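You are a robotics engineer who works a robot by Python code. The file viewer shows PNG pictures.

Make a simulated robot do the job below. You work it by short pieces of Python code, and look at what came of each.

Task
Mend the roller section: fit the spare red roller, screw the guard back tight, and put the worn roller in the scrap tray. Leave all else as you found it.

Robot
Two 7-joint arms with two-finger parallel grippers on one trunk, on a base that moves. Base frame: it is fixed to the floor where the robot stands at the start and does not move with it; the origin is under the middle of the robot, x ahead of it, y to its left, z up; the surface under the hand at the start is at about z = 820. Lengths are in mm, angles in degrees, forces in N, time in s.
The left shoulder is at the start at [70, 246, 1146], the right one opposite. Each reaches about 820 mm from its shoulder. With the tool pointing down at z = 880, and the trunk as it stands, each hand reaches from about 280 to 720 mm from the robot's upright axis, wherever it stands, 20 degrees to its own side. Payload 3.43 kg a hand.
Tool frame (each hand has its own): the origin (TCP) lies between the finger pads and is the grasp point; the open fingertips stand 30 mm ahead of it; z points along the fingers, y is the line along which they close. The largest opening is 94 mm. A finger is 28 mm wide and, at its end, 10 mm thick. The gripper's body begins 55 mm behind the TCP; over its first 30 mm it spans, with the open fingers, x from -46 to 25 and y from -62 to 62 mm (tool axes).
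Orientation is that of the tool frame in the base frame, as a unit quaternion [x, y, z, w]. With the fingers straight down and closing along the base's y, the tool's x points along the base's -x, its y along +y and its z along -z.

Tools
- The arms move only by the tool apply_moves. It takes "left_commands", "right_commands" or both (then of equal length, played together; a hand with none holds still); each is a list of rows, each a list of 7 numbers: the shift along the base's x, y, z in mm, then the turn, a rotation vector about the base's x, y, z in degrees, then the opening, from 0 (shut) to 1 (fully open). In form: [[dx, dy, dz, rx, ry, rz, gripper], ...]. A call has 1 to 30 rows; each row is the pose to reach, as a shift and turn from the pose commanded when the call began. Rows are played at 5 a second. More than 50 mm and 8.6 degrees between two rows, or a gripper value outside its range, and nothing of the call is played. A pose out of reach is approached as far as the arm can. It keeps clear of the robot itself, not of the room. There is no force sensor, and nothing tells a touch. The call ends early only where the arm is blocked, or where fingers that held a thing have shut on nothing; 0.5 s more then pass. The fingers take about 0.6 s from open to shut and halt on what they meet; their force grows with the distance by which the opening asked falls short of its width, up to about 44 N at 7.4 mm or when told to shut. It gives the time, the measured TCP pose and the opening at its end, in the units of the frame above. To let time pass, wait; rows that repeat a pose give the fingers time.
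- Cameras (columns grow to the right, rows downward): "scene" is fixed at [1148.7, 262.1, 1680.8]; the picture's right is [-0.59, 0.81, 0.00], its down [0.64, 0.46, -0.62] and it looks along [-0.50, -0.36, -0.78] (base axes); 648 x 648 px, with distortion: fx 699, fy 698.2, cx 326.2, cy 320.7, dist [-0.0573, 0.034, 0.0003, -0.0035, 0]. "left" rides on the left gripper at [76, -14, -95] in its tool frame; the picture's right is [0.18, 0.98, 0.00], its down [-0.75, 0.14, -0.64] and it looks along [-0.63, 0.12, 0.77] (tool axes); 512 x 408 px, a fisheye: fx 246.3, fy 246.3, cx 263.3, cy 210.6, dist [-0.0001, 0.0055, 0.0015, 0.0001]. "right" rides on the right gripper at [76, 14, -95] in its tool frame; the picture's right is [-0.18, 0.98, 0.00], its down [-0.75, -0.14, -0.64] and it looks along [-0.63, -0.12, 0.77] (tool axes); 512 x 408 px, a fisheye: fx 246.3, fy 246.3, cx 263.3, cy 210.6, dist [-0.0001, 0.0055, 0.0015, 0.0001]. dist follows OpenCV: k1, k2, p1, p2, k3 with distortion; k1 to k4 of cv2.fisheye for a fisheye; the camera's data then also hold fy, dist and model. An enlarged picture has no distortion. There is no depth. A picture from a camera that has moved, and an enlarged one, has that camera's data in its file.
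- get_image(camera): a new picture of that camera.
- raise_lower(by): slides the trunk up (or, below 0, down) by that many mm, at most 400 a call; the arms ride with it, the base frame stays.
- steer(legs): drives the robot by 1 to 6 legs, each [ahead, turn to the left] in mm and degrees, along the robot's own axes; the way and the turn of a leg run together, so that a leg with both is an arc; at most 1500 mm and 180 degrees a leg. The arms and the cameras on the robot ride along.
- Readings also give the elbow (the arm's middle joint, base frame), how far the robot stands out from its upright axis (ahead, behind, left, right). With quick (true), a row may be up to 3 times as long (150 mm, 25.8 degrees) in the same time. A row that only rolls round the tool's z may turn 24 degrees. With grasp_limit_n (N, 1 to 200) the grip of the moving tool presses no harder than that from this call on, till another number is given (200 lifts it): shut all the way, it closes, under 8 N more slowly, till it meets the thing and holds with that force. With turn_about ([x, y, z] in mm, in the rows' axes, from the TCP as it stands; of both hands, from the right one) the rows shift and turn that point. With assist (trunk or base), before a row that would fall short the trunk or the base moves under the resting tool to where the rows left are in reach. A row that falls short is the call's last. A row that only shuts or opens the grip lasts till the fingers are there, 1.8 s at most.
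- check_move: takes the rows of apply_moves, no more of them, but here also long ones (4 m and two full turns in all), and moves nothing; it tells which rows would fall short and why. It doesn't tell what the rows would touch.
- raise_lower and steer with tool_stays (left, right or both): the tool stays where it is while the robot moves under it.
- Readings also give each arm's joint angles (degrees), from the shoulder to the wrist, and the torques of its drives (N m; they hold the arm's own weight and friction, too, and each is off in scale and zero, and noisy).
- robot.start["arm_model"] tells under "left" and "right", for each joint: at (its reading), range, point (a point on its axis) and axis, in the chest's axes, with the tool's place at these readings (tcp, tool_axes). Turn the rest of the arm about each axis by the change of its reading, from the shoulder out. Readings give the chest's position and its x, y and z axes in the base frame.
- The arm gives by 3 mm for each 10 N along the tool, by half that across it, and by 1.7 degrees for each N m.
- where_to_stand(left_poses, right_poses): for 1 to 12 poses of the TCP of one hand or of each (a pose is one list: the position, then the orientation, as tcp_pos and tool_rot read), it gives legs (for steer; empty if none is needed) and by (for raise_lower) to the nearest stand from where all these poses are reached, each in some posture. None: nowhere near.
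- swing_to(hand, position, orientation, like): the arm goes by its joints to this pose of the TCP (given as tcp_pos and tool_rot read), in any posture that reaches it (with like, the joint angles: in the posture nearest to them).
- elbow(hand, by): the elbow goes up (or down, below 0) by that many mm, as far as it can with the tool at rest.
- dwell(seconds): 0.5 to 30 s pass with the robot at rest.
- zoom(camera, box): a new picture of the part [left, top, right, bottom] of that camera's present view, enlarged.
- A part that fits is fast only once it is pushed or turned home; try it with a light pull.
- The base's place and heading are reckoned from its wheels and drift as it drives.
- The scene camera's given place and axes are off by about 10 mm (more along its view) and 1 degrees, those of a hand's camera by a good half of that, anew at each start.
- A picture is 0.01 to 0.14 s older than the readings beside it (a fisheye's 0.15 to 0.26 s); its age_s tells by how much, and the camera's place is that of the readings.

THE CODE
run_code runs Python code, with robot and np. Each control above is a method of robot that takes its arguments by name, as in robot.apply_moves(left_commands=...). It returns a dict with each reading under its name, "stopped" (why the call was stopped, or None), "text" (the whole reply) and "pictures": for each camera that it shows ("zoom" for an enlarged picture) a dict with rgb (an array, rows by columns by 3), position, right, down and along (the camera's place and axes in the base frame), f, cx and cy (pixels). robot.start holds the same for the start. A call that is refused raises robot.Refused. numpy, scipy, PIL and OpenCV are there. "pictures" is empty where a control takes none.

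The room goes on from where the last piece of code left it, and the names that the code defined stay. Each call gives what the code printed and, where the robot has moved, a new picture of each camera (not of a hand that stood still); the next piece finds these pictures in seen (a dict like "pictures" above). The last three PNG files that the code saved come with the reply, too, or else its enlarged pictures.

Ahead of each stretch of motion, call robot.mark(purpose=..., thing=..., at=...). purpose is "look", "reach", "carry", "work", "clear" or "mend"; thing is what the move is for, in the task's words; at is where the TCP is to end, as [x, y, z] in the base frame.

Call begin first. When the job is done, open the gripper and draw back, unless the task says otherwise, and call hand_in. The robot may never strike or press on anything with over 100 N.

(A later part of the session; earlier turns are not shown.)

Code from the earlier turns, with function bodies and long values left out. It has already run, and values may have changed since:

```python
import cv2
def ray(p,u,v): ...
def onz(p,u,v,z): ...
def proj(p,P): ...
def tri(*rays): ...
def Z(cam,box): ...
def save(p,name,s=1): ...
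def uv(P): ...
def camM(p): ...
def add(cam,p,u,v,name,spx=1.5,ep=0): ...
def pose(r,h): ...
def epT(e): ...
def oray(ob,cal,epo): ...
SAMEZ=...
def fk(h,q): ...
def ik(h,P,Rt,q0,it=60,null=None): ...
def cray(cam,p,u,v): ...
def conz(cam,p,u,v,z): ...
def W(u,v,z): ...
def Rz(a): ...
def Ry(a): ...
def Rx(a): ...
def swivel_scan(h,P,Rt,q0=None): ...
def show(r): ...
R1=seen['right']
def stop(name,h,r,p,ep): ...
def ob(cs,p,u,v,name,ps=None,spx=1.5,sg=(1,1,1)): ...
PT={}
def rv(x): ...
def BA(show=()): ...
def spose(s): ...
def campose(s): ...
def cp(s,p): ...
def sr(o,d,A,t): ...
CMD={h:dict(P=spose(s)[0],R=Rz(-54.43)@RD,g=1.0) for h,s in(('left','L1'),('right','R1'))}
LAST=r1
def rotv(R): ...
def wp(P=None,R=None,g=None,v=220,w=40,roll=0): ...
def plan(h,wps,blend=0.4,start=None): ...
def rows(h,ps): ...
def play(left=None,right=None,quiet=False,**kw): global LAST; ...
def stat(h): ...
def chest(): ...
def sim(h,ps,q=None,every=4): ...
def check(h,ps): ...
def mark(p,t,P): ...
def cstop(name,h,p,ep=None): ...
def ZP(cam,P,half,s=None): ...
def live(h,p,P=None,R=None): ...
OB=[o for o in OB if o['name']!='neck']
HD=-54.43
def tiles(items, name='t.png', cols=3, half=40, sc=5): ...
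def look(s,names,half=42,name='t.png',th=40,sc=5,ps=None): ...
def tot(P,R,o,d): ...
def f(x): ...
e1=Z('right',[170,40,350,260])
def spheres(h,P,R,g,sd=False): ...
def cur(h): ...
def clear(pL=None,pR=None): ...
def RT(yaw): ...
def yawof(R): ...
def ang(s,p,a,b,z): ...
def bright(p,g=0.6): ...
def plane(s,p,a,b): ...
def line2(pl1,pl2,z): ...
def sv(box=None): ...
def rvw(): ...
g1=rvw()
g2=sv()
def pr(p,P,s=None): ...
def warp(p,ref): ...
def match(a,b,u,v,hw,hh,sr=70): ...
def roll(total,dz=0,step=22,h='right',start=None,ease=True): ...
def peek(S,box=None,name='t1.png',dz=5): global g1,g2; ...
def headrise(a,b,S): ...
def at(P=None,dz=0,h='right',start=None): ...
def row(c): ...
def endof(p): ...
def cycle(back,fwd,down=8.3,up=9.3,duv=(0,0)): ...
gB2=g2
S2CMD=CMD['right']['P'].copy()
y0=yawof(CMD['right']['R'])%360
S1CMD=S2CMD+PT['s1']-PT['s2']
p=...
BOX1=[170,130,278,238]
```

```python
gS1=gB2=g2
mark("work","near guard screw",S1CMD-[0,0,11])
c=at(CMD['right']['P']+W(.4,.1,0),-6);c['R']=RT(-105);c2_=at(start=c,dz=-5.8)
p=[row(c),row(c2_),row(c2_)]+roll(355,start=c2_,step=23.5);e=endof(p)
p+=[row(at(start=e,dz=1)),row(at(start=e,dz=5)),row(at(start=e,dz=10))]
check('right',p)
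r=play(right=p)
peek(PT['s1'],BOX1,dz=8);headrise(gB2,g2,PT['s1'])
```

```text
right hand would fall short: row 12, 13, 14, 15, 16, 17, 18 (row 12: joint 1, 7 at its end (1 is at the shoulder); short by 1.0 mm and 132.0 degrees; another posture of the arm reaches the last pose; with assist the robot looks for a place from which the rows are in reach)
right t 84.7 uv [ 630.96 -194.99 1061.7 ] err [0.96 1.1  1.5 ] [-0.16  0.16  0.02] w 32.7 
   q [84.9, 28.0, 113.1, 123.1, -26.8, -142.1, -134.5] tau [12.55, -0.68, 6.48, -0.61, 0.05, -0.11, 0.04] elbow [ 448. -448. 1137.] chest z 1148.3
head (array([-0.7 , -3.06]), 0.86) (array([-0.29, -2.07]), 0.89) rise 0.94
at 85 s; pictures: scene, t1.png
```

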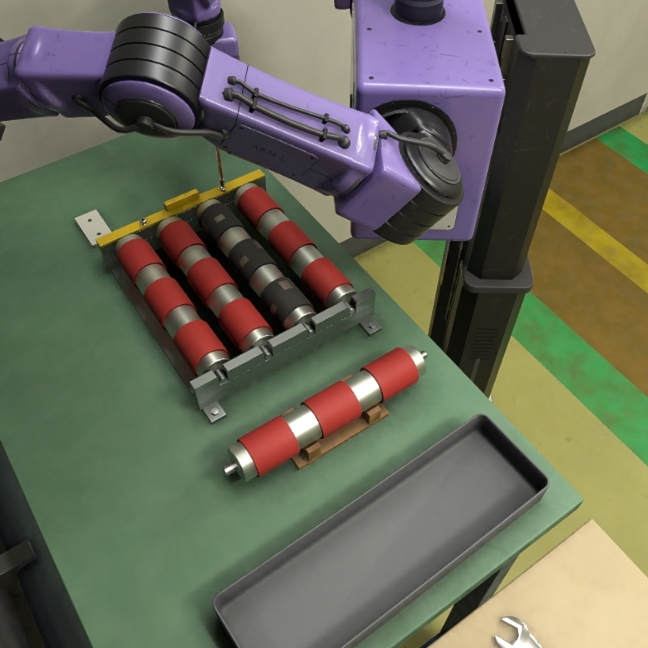

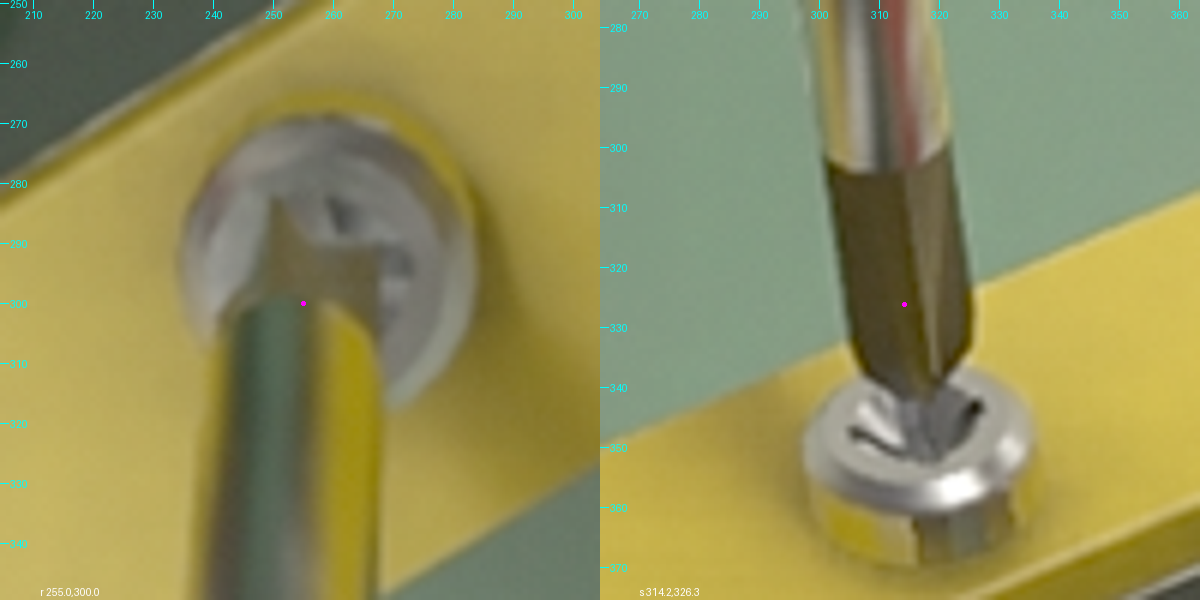

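```python
gB2=g2
r=cycle(-370,380,down=8.0,up=9.5)
peek(PT['s1'],BOX1,dz=8);headrise(gB2,g2,PT['s1']+[0,0,.9])
```

```text
right t 93.7 uv [ 630.96 -194.99 1063.2 ] err [-0.1   2.33  0.  ] [ 0.02 -0.32  0.01] w 32.7 
   q [84.4, 27.9, 114.2, 123.2, -26.0, -143.3, -143.7] tau [13.0, -0.63, 6.88, -1.14, 0.0, -0.05, 0.04] elbow [ 448. -452. 1131.] chest z 1147.1
head (array([-0.35, -1.96]), 0.88) (array([-0.33, -3.  ]), 0.95) rise 0.9
at 94 s; pictures: scene, right, t1.png
```

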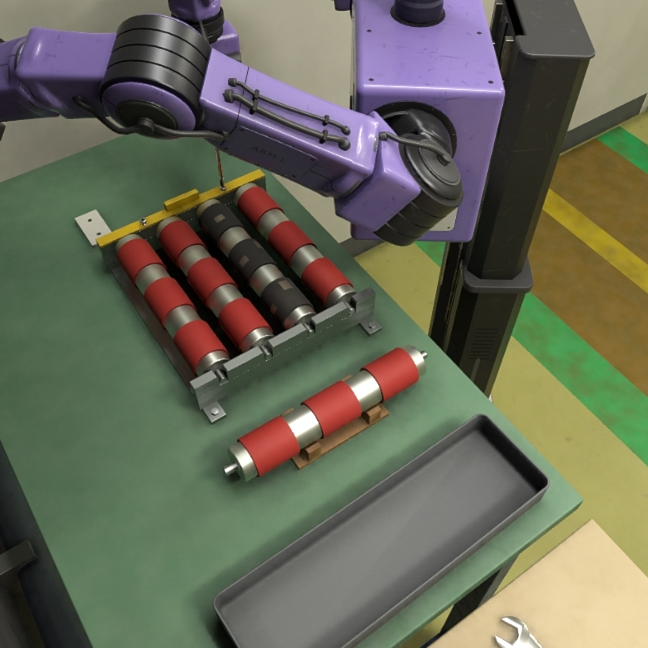

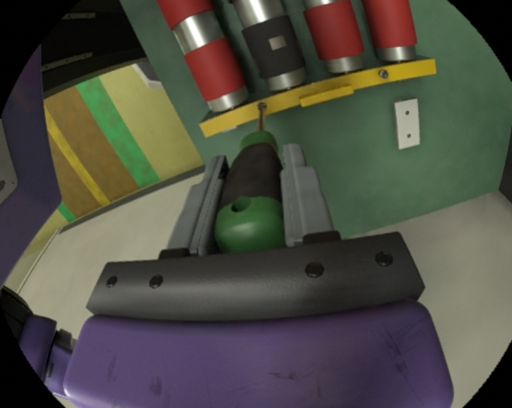

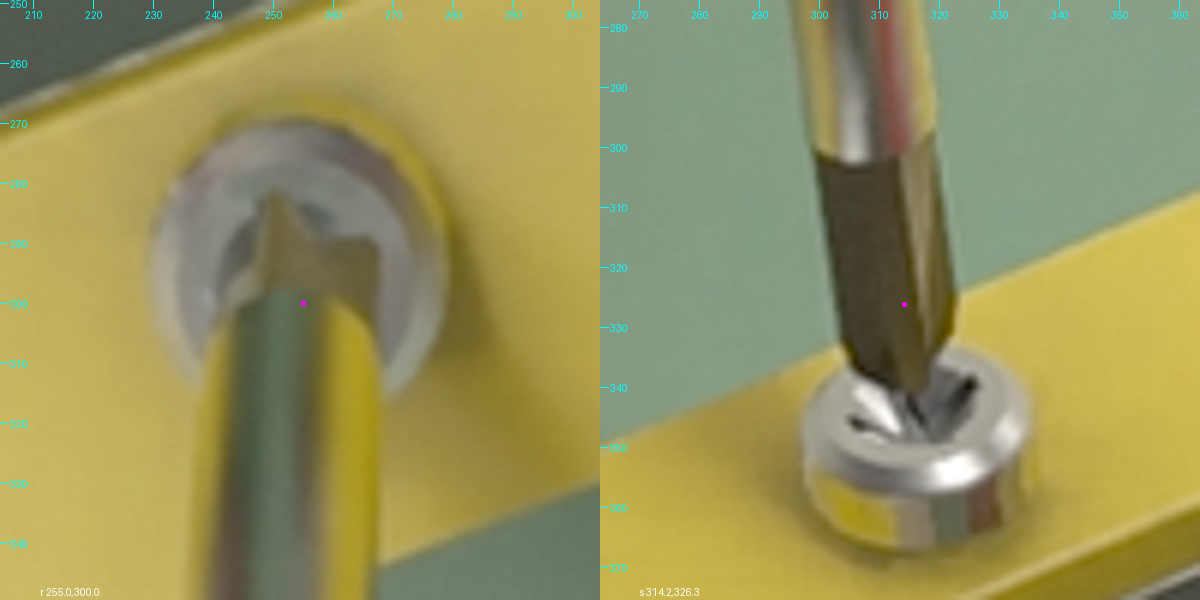

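```python
h1=Z('right',[170,40,350,260])
def edges(p): return cv2.Canny(cv2.GaussianBlur(bright(p)['rgb'],(3,3),0),25,60)
def cmp(a,b,box,name,sc=3):
    im=bright(b)['rgb'].copy();im=cv2.resize(im[box[1]:box[3],box[0]:box[2]],None,fx=sc,fy=sc,interpolation=cv2.INTER_CUBIC)
    ys,xs=np.nonzero(edges(a)[box[1]:box[3],box[0]:box[2]]);im[ys*sc+sc//2,xs*sc+sc//2]=(255,0,255);im[ys*sc+sc//2,xs*sc+sc//2-1]=(255,0,255);save(im,name)
cmp(e1,h1,[130,180,380,512],'t1.png')
```

```text
at 94 s; pictures: t1.png
```

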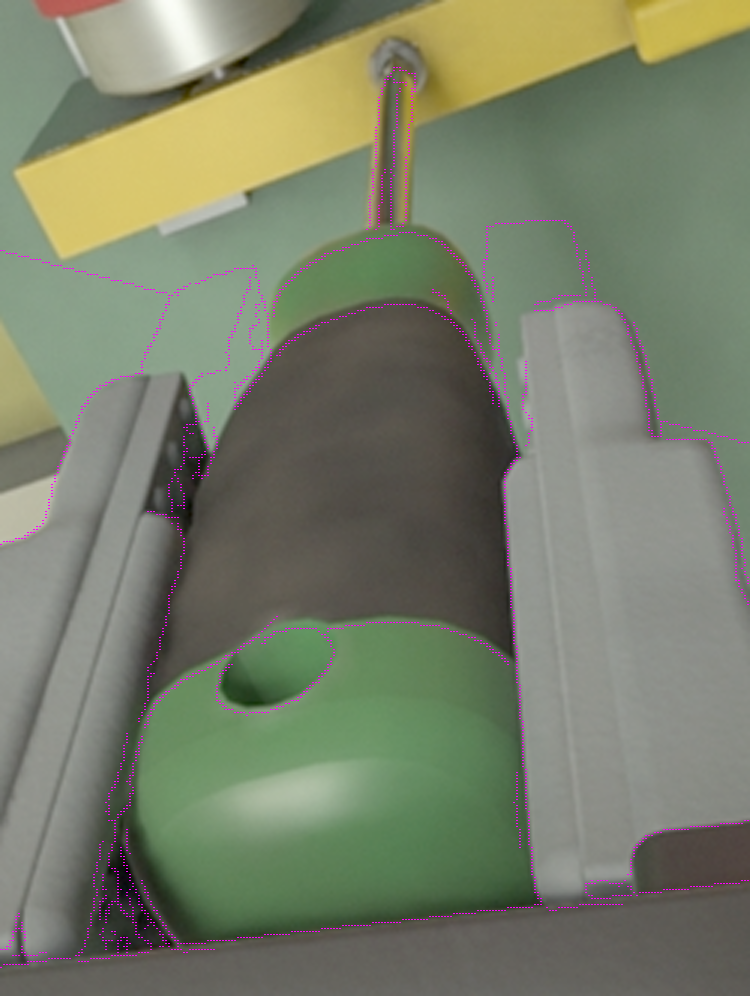

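```python
gB2=g2
r=cycle(-370,378,down=8.3,up=10,duv=(-.2,-.3))
peek(PT['s1'],BOX1,dz=8);headrise(gB2,g2,PT['s1']+[0,0,1.9])
d=match(gB2,g2,*(pr(gB2,PT['s1']+[0,0,1.9])+[17,1]),7,11,25)[0]
if d[1]<-1.8 and not r['stopped']:
    gB2=g2
    r=cycle(-370,376,down=8.9,up=10)
    peek(PT['s1'],BOX1,'t2.png',dz=8);headrise(gB2,g2,PT['s1']+[0,0,2.9])
```

```text
right t 102.9 uv [ 630.76 -195.29 1064.9 ] err [-0.32  0.47  0.1 ] [0.16 0.02 0.15] w 32.4 
   q [82.0, 27.3, 115.6, 123.3, -24.7, -146.5, -149.1] tau [12.83, -0.69, 6.55, -0.64, -0.08, -0.08, 0.06] elbow [ 452. -448. 1126.] chest z 1151.4
head (array([ 0.07, -2.36]), 0.89) (array([-0.46, -2.88]), 0.93) rise 0.95
right t 111.7 uv [ 630.76 -195.29 1066.  ] err [ 0.2   2.03 -0.2 ] [0.06 0.1  0.13] w 32.4 
   q [80.9, 27.0, 115.9, 123.4, -24.6, -147.7, -153.9] tau [12.98, -0.33, 6.56, -0.61, 0.0, -0.07, 0.0] elbow [ 451. -446. 1124.] chest z 1154.4
head (array([-0.41, -2.54]), 0.9) (array([-0.08, -2.99]), 0.95) rise 1.0
at 112 s; pictures: scene, right, t1.png, t2.png
```

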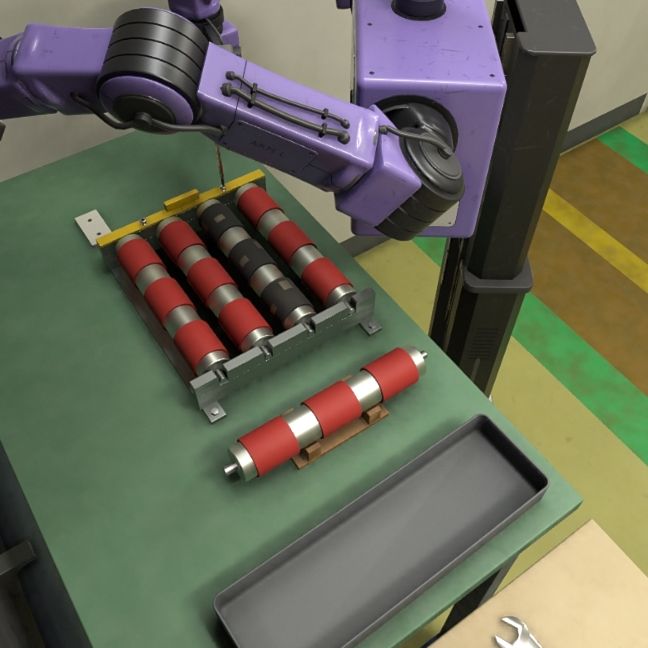

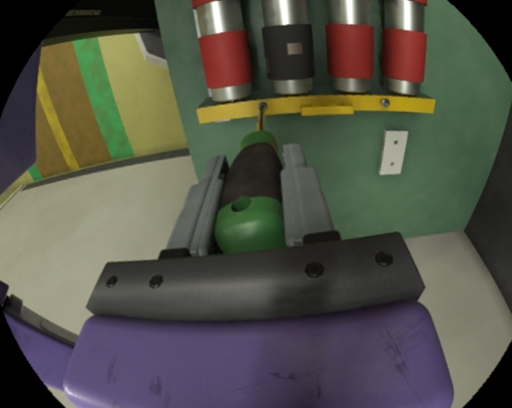

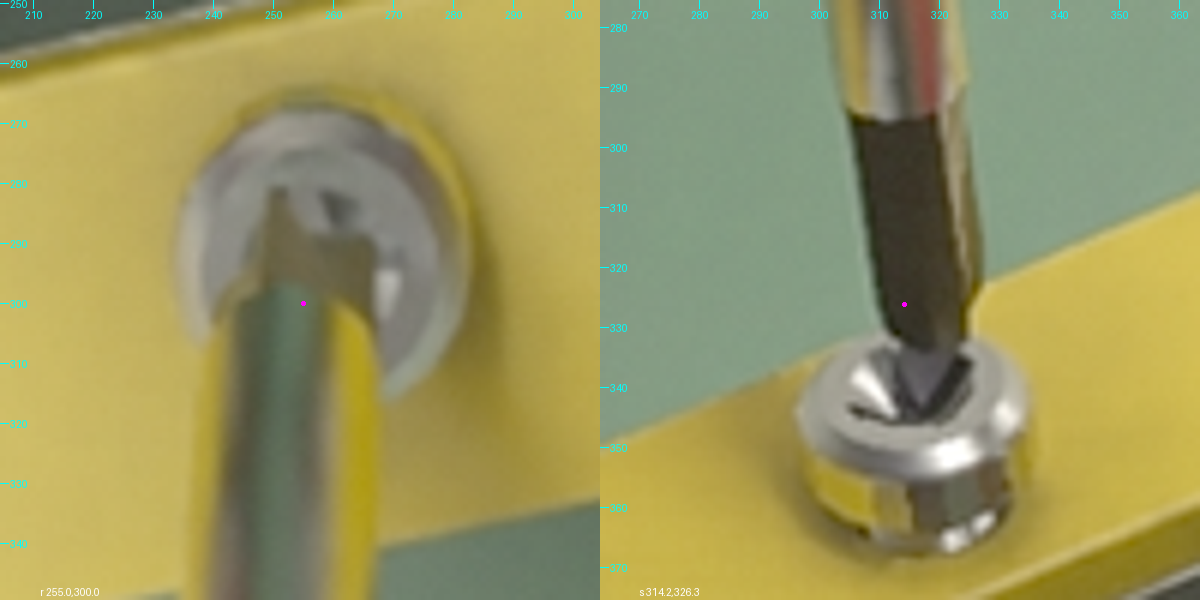

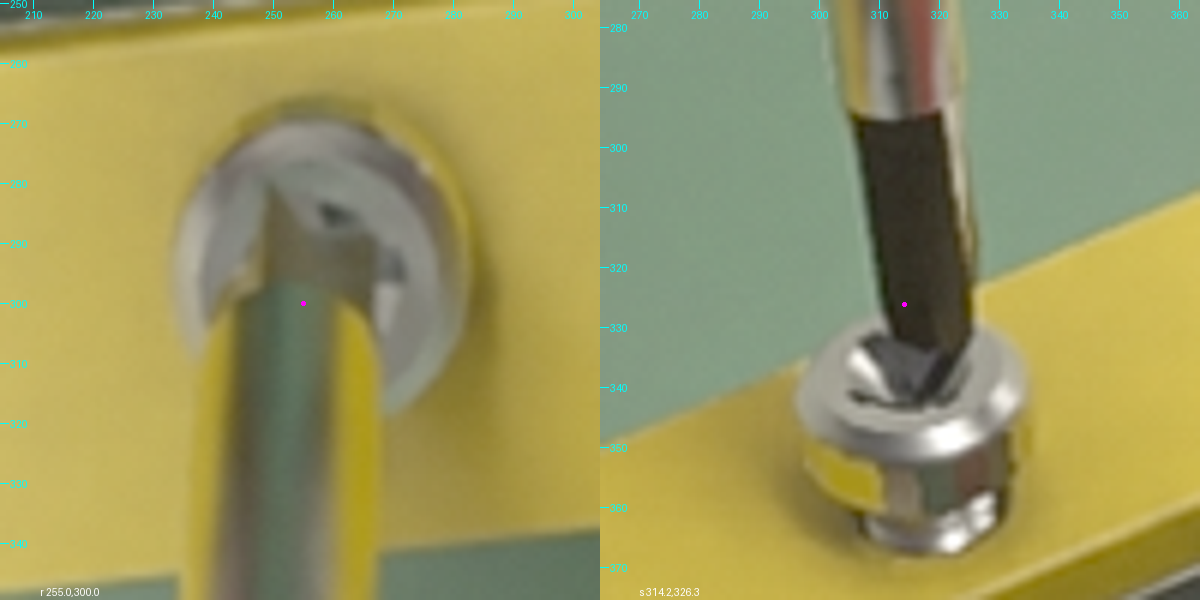

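```python
gB2=g2
r=cycle(-370,383,down=8.7,up=10,duv=(0,-.4))
peek(PT['s1'],BOX1,dz=8);headrise(gB2,g2,PT['s1']+[0,0,3.8]);headrise(gS1,g2,PT['s1'])
```

```text
right t 120.8 uv [ 630.76 -195.69 1067.3 ] err [-0.16  0.72  1.5 ] [-0.05 -0.1  -0.11] w 32.4 
   q [79.6, 26.1, 117.6, 123.3, -21.8, -152.0, -163.0] tau [13.06, -0.57, 6.46, -0.64, 0.06, 0.04, 0.09] elbow [ 455. -444. 1122.] chest z 1154.0
head (array([-1.12, -1.29]), 0.7) (array([ 0.71, -2.12]), 0.87) rise 0.62
head (array([16.38, -1.79]), 0.52) (array([ -0.88, -12.81]), 0.85) rise 2.21
at 121 s; pictures: scene, right, t1.png
```

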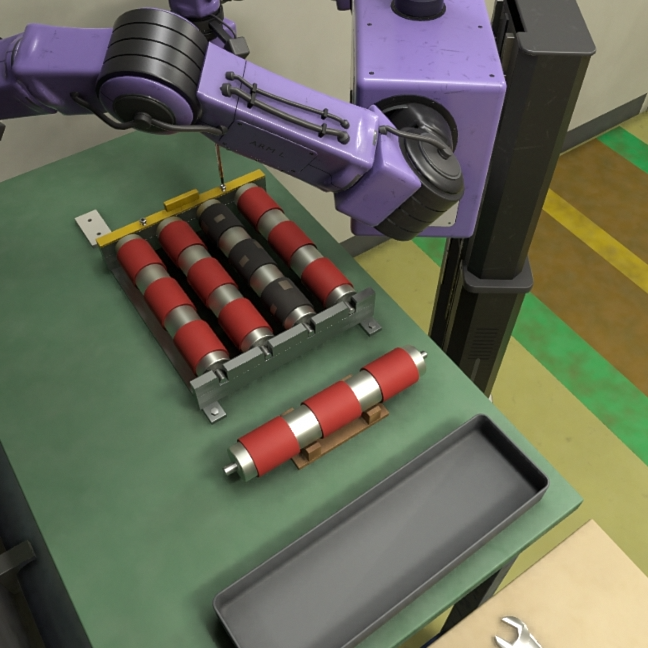

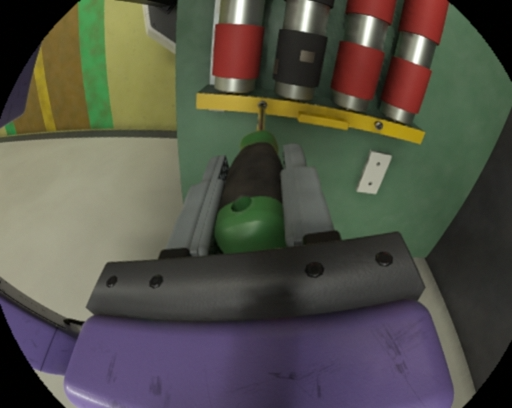

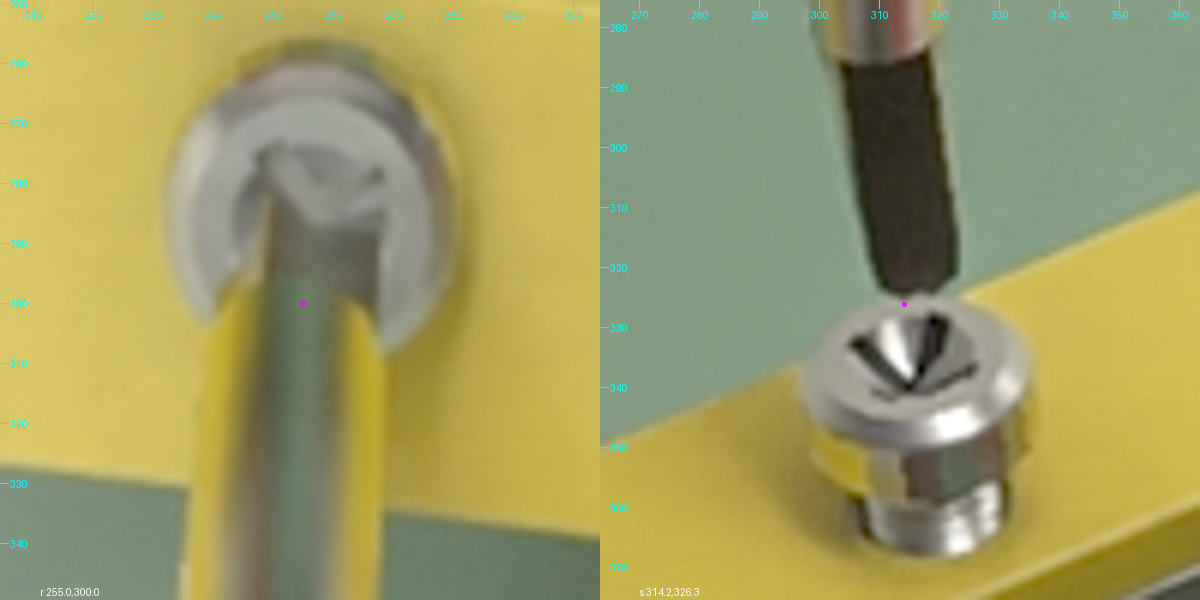

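```python
S1CMD=CMD['right']['P'].copy()
PARK=W(565,-395,1085)
pR=plan('right',[wp(S1CMD+[0,0,20],v=100),wp(PARK,RT(235),v=180)])
FS2=PT['s2']+[0,0,4.75]
pL=plan('left',[wp(W(*uv(FS2)[:2],975),RT(-106),0.27,w=42),wp(W(*uv(FS2)[:2],940)-W(.8,1.5,0),v=100)])
clear(pL,pR);sim('left',pL);sim('right',pR,every=2);check('left',pL);check('right',pR)
```

```text
hand gap [200, 190, 183, 190, 199, 199, 203, 200, 196, 185, 169, 153, 138, 126, 123, 125, 127]
0 [127.   6.  20.  61.   3. -83.  72.] 0.0 elbow [ 797.   74. 1308.] wrist [1010. -171. 1219.]
4 [133.   9.  27.  78.  -8. -74.  51.] 0.0 elbow [ 787.   91. 1332.] wrist [ 942. -178. 1203.]
8 [135.  11.  35.  92. -18. -69.  31.] 0.0 elbow [ 785.  101. 1341.] wrist [ 868. -185. 1186.]
12 [134.  11.  43. 101. -27. -66.  14.] 0.0 elbow [ 786.   98. 1337.] wrist [ 796. -193. 1170.]
16 [129.   9.  44. 102. -34. -61.   9.] 0.0 elbow [ 792.   80. 1320.] wrist [ 773. -197. 1130.]
0 [  80.   26.  118.  123.  -21. -152. -163.] 0.0 elbow [ 455. -445. 1123.] wrist [ 631. -196. 1263.]
2 [  83.   32.  119.  124.  -18. -151. -161.] 0.0 elbow [ 431. -460. 1138.] wrist [ 622. -222. 1277.]
4 [  83.   45.  120.  126.  -18. -149. -157.] 0.0 elbow [ 371. -483. 1140.] wrist [ 602. -282. 1276.]
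6 [  81.   55.  122.  126.  -19. -148. -154.] 0.0 elbow [ 319. -492. 1142.] wrist [ 584. -336. 1276.]
8 [  80.   64.  123.  124.  -21. -147. -152.] 0.0 elbow [ 276. -492. 1144.] wrist [ 567. -388. 1275.]
9 [  80.   65.  123.  123.  -21. -147. -152.] 0.0 elbow [ 271. -492. 1144.] wrist [ 565. -395. 1275.]
every row is in reach
every row is in reach
at 121 s; pictures: scene
```

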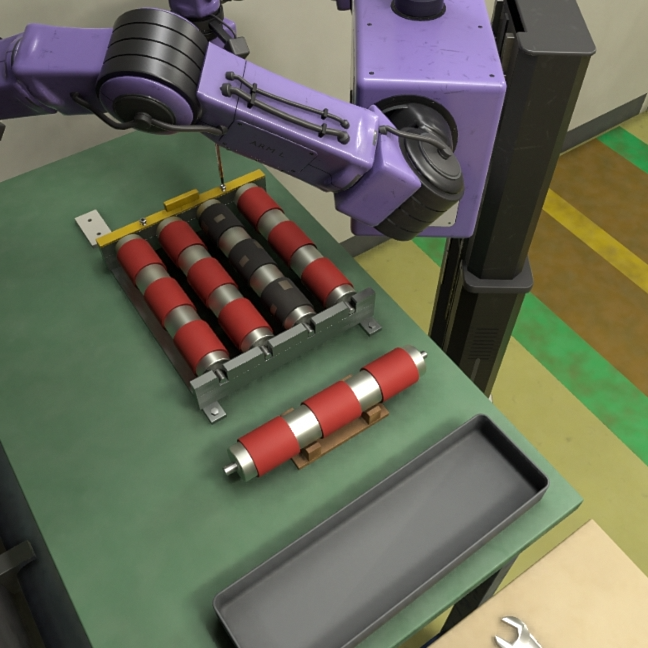

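```python
p=robot.get_image(camera='right')['pictures']['right'];q=live('right',p)
for u,v in[(60,132),(120,130),(175,131)]: print(uv(onz(q,u,v,0)))
q=cp('R1',R1)
for u,v in[(128,0),(190,43),(245,90)]: print(uv(onz(q,u,v,0)))
print(uv(PT['tNR']),LAST['stands out'],Rz(-HD)@(np.array(LAST['right_elbow'])-chest()[0]))
```

```text
[-624.35 -604.84    0.  ]
[-137.33 -605.45    0.  ]
[ 201.21 -606.62    0.  ]
[-191.77 -613.21    0.  ]
[ 212.08 -608.64    0.  ]
[ 559.77 -615.99    0.  ]
[ 501.62 -516.51  814.45] [696.0, 272.0, 334.0, 421.0] [ 338.36 -350.65  -32.3 ]
at 121 s; pictures: none, as the robot has not moved
```

```python
PARK=W(590,-400,1085)
pR=plan('right',[wp(S1CMD+[0,0,20],v=100),wp(PARK,RT(235),v=150)])
mark("reach","far guard screw",[FS2[0],FS2[1],918])
r=play(left=pL,right=pR)
def lvw(): return Z('left',[222,110,307,195])
i1=lvw();i2=sv();cstop('L9','left',i1)
print(pr(i1,FS2,'L9'))
```

```text
left t 124.6 uv [ 773.45 -196.59  940.  ] err [1.93 1.87 1.  ] [ 0.   -0.16  0.27] w 24.7 
   q [129.1, 8.9, 43.6, 102.2, -34.0, -60.9, 8.8] tau [21.26, 1.91, 5.56, -7.94, 0.01, -0.03, -0.19] elbow [ 788.   78. 1318.] chest z 1155.1
right t 124.6 uv [ 590. -400. 1085.] err [-0.64  0.99 -0.5 ] [0.11 0.23 0.45] w 32.4 
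   q [81.4, 59.6, 120.5, 118.2, -22.8, -147.4, -152.4] tau [11.9, 0.43, 6.93, -0.94, -0.06, -0.1, 0.07] elbow [ 296. -495. 1146.] chest z 1155.1
L9 meas-cmd [1.93 1.34 0.82] [ 0.04 -0.12  0.21]
[231.79 283.41]
at 125 s; pictures: scene, right, left, 182_zoom.png, 183_zoom.png
```

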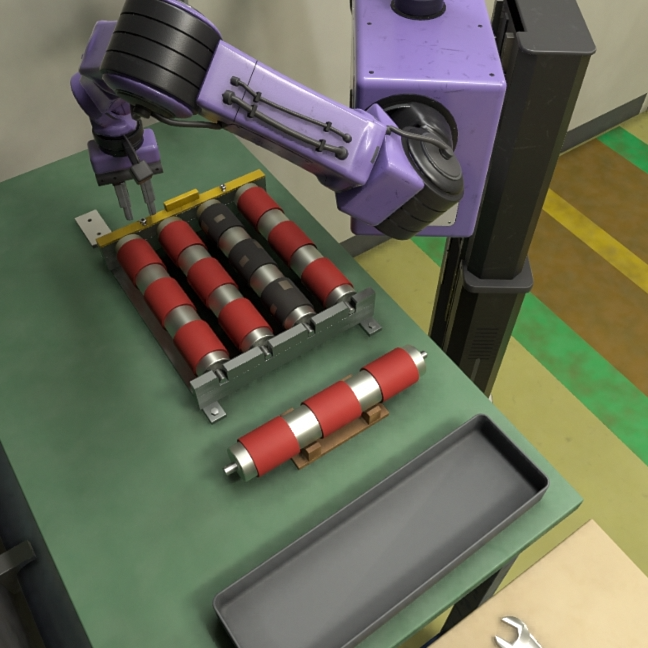

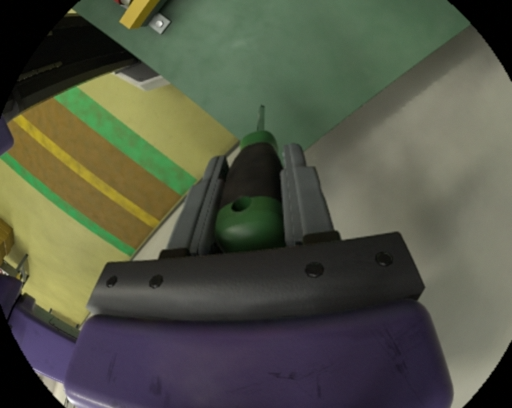

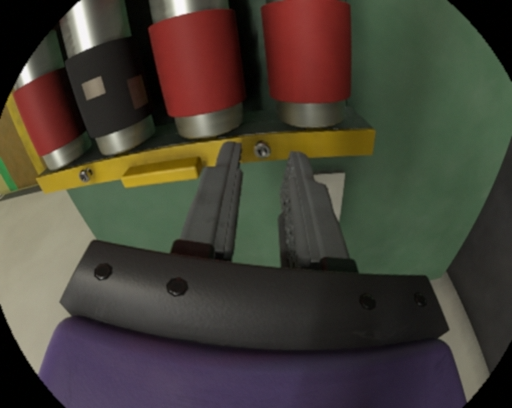

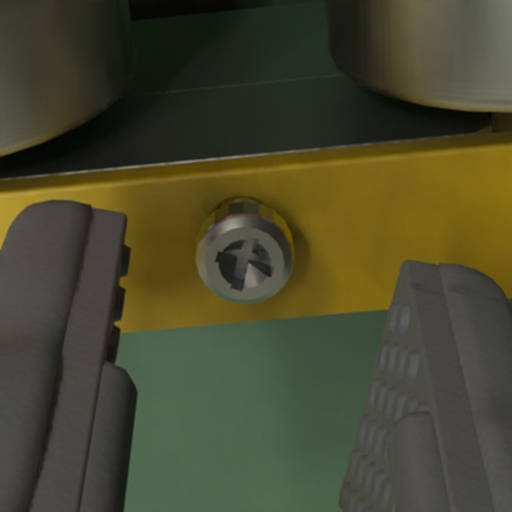

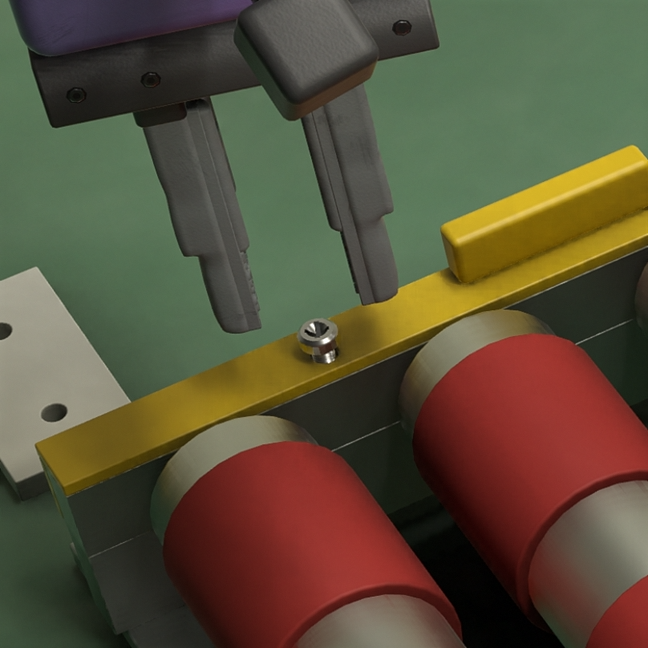

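```python
z9=look('L9',['gFR','gFL','gNR','gNL','kFR','s1'],name='t2.png')
tiles([(bright(i1),125,215,'f-'),(bright(i1),404,262,'f+'),(bright(i1),244,262,'s'),(bright(i2),260,327,'f+'),(bright(i2),361,304,'f-'),(bright(i2),317,330,'s')],'t1.png')
```

```text
at 125 s; pictures: t2.png, t1.png
```

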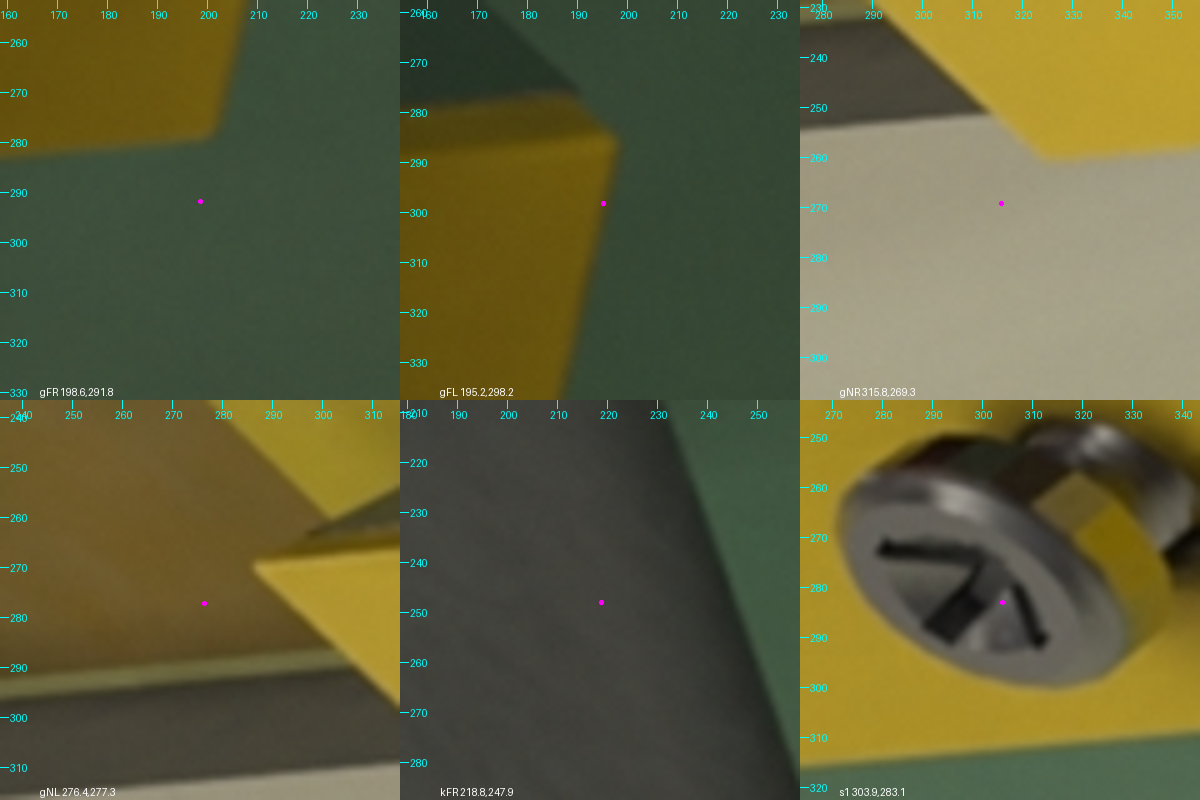

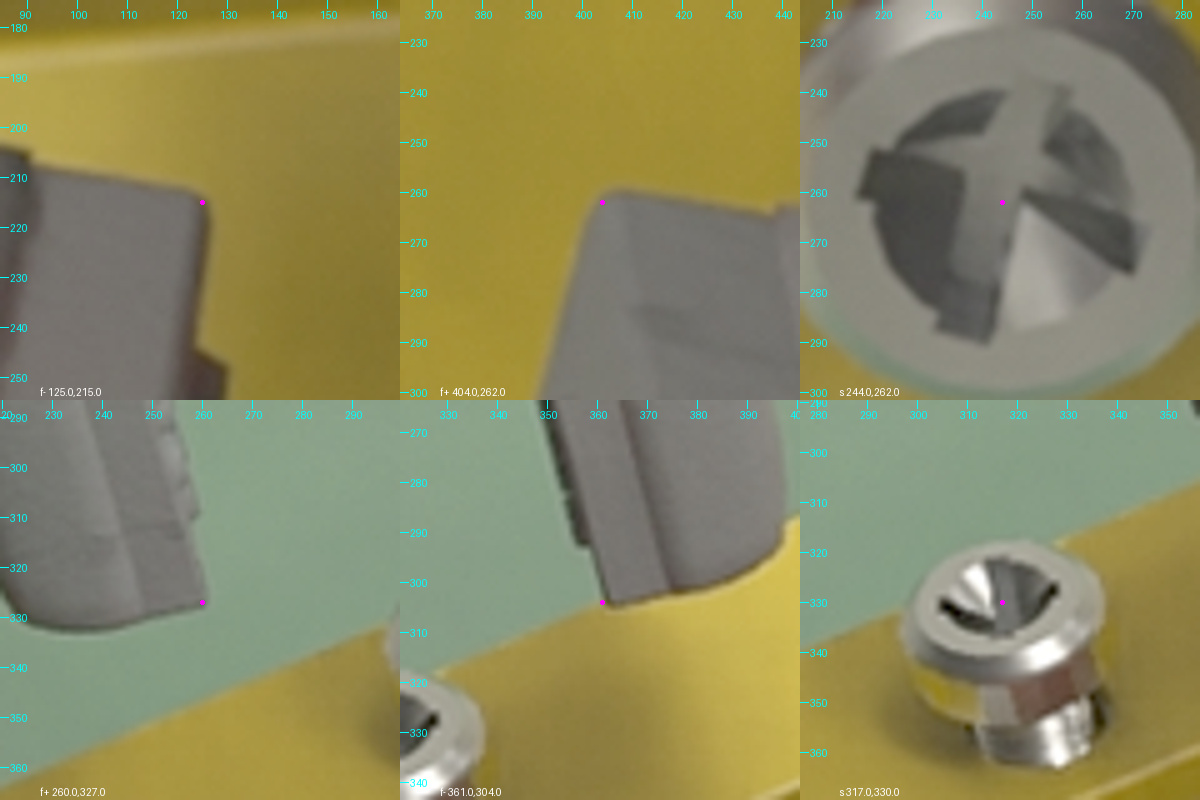

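```python
for n,(u,v) in dict(gFR=(201.5,279.3),gFL=(198.3,285),gNR=(324.5,260.6),gNL=(285.5,269.3)).items(): ob('L9',z9[n],u,v,n,spx=1)
def fs(w): return (47.7-(94.4-w)/2)/47.7
ob('L9',i1,126,213.5,'fing','L9',2,(1,-fs(24.7),1));ob('L9',i1,404.5,259.7,'fing','L9',2,(1,fs(24.7),1))
ob(None,i2,261,327.5,'fing','L9',1,(1,fs(24.7),1));ob(None,i2,361.8,305.3,'fing','L9',1,(1,-fs(24.7),1))
ob('L9',i1,244.3,263.8,'fs2',spx=1);ob(None,i2,316.2,328.8,'fs2',spx=.7)
ob('L9',z9['s1'],296,281,'fs1',spx=1);ob(None,g2,316,336.5,'fs1',spx=.7);SAMEZ.append(['fs1','fs2'])
BA(['s1','s2','fs1','fs2','fing','gFR','hL','hR'])
P,R=spose('L9');print(R.T@(PT['fs2']-P),uv(P-CMD['left']['P']))
```

```text
res L9 fing L9 0.56 0.22
  res L9 fing L9 0.64 0.22
  res None fing L9 0.7 0.29
  res None fing L9 0.74 0.29
cost 55.2 {'scene': array([-0.31, -0.36, -0.74, 15.01, 15.77,  5.39]), 'left': array([-0.2 , -0.46,  0.51,  1.4 ,  2.88,  8.14]), 'right': array([ 0.18, -0.58, -0.63,  4.73,  3.83, -1.59])} {0: array([5.81, 2.07, 0.97]), 1: array([0., 0., 0.])}
s1 [ 534.11 -387.61  888.66] [ 630.64 -194.44  888.66] sd [0.52 0.45 0.84]
s2 [ 670.18 -434.38  888.69] [ 774.52 -194.78  888.69] sd [0.34 0.32 0.83]
fs1 [ 535.11 -386.67  894.01] [ 631.28 -193.22  894.01] sd [0.65 0.54 0.94]
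fs2 [ 671.08 -434.05  894.12] [ 775.27 -194.18  894.12] sd [0.4  0.47 0.94]
fing [13.52 48.04 31.14]  sd [0.17 0.2  0.76]
gFR [ 739.88 -470.93  884.07] [ 852.29 -206.87  884.07] sd [0.38 0.36 0.82]
hL [ 697.89 -531.83  826.42] [ 832.21 -278.07  826.42] sd [0.42 0.42 0.94]
hR [ 684.95 -569.76  826.4 ] [ 832.21 -318.14  826.4 ] sd [0.41 0.44 0.95]
[ 1.88 -0.2  47.53] [1.52 0.56 1.65]
at 125 s; pictures: none, as the robot has not moved
```

```python
for o in OB:
    if o['name']=='fing' and o['ps']=='L9': o['sg'][1]=np.sign(o['sg'][1])*fs(25.8)
c=CMD['left'];G2=c['P']+c['R']@[1.7,-0.2,22.9];RS2=c['R']
p=plan('left',[wp(G2,v=50)]);p+=[(G2,RS2,0.0)]
r=play(left=p,grasp_limit_n=20)
j1=lvw();j2=sv()
if 8<r['left_gripper_width']<12:
    mark("carry","far guard screw",[*PT['hR'][:2],865])
    r=play(left=plan('left',[wp(G2+[0,0,8],v=20),wp(G2+[0,0,28],v=50)]))
k1=lvw();k2=sv()
tiles([(bright(j1),255,330,'grip'),(bright(j2),310,310,'grip'),(bright(k1),255,330,'up'),(bright(k2),305,300,'up')],'t1.png',cols=2,half=100,sc=3)
```

```text
left t 126.9 uv [ 773.72 -194.9   917.1 ] err [ 0.6   1.72 -0.5 ] [ 0.08 -0.08  0.01] w 9.7 
   q [126.9, 7.6, 42.0, 102.2, -36.6, -57.4, 8.3] tau [21.53, 0.85, 5.46, -6.29, 0.29, 0.03, -0.21] elbow [ 790.   73. 1310.] chest z 1155.1
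left t 128.5 uv [ 773.72 -194.9   945.1 ] err [-0.38  1.49  0.3 ] [ 0.08 -0.08 -0.14] w 9.8 
   q [129.7, 9.7, 44.2, 102.9, -33.8, -61.8, 8.8] tau [21.08, 2.37, 6.02, -8.68, 0.16, -0.16, -0.26] elbow [ 790.   85. 1325.] chest z 1154.3
at 128 s; pictures: scene, left, t1.png
```

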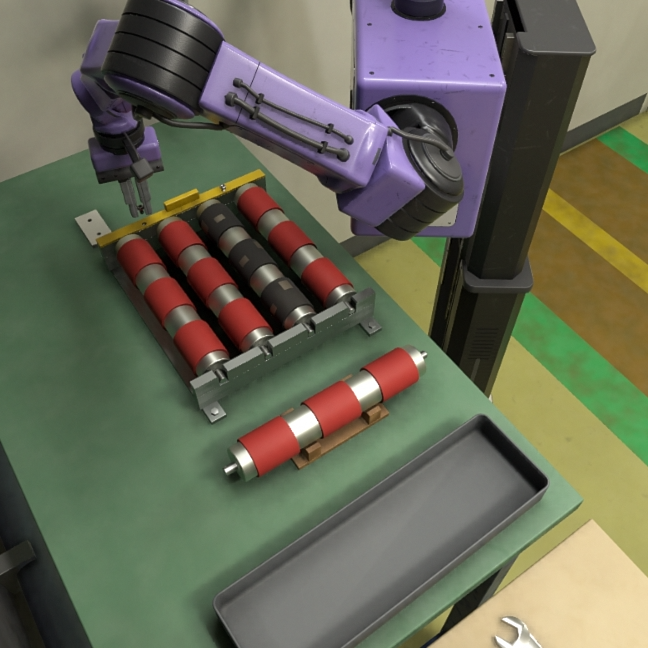

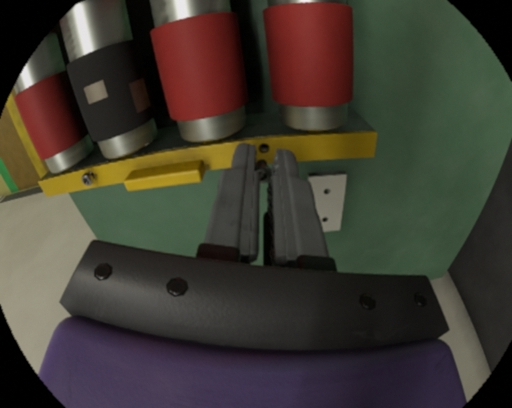

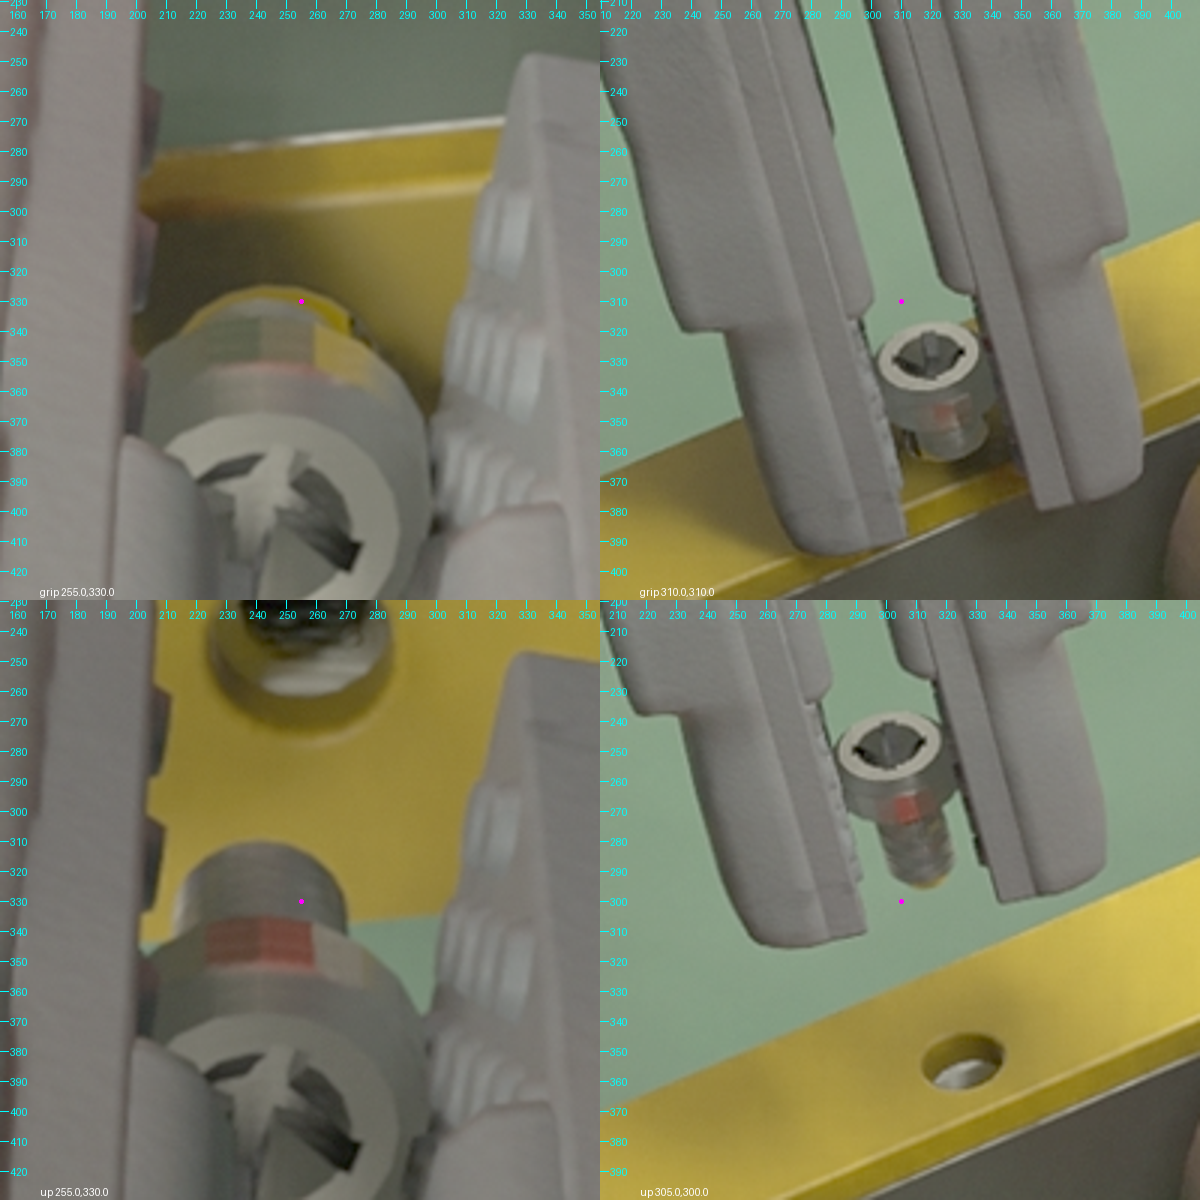

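```python
cstop('L10','left',k1)
OFFL=W(1.0,1.2,0.3)
T=PT['hR']+[0,0,38.9+9]-OFFL
p=plan('left',[wp([T[0],T[1],935],v=160),wp(T,v=100)]);sim('left',p,every=9)
r=play(left=p)
BOXK=[40,160,148,268]
m1=lvw();m2=sv(BOXK);cstop('L11','left',m1)
tiles([(bright(m1),248,345,'l'),(bright(m2),*pr(m2,PT['hR']+[0,0,10]),'s')],'t1.png',cols=2,half=95,sc=4)
```

```text
L10 meas-cmd [-0.36  1.18  0.05] [ 0.07 -0.07 -0.18]
0 [129.   9.  45. 100. -33. -63.   8.] 0.0 elbow [ 791.   79. 1318.] wrist [ 777. -201. 1135.]
9 [103.  -9.  45.  54. -27. -75.  -2.] 0.0 elbow [ 773.  -17. 1197.] wrist [ 831. -319. 1064.]
left t 130.8 uv [ 831.21 -319.34  874.  ] err [-0.71  0.78  0.3 ] [ 0.08 -0.08 -0.14] w 9.8 
   q [103.2, -8.7, 44.9, 55.0, -27.5, -74.2, -2.1] tau [25.62, 0.76, 4.8, -9.37, -0.03, 0.0, -0.22] elbow [ 770.  -17. 1198.] chest z 1155.4
L11 meas-cmd [-0.46 -0.    0.51] [ 0.12 -0.05 -0.15]
at 131 s; pictures: scene, left, t1.png
```

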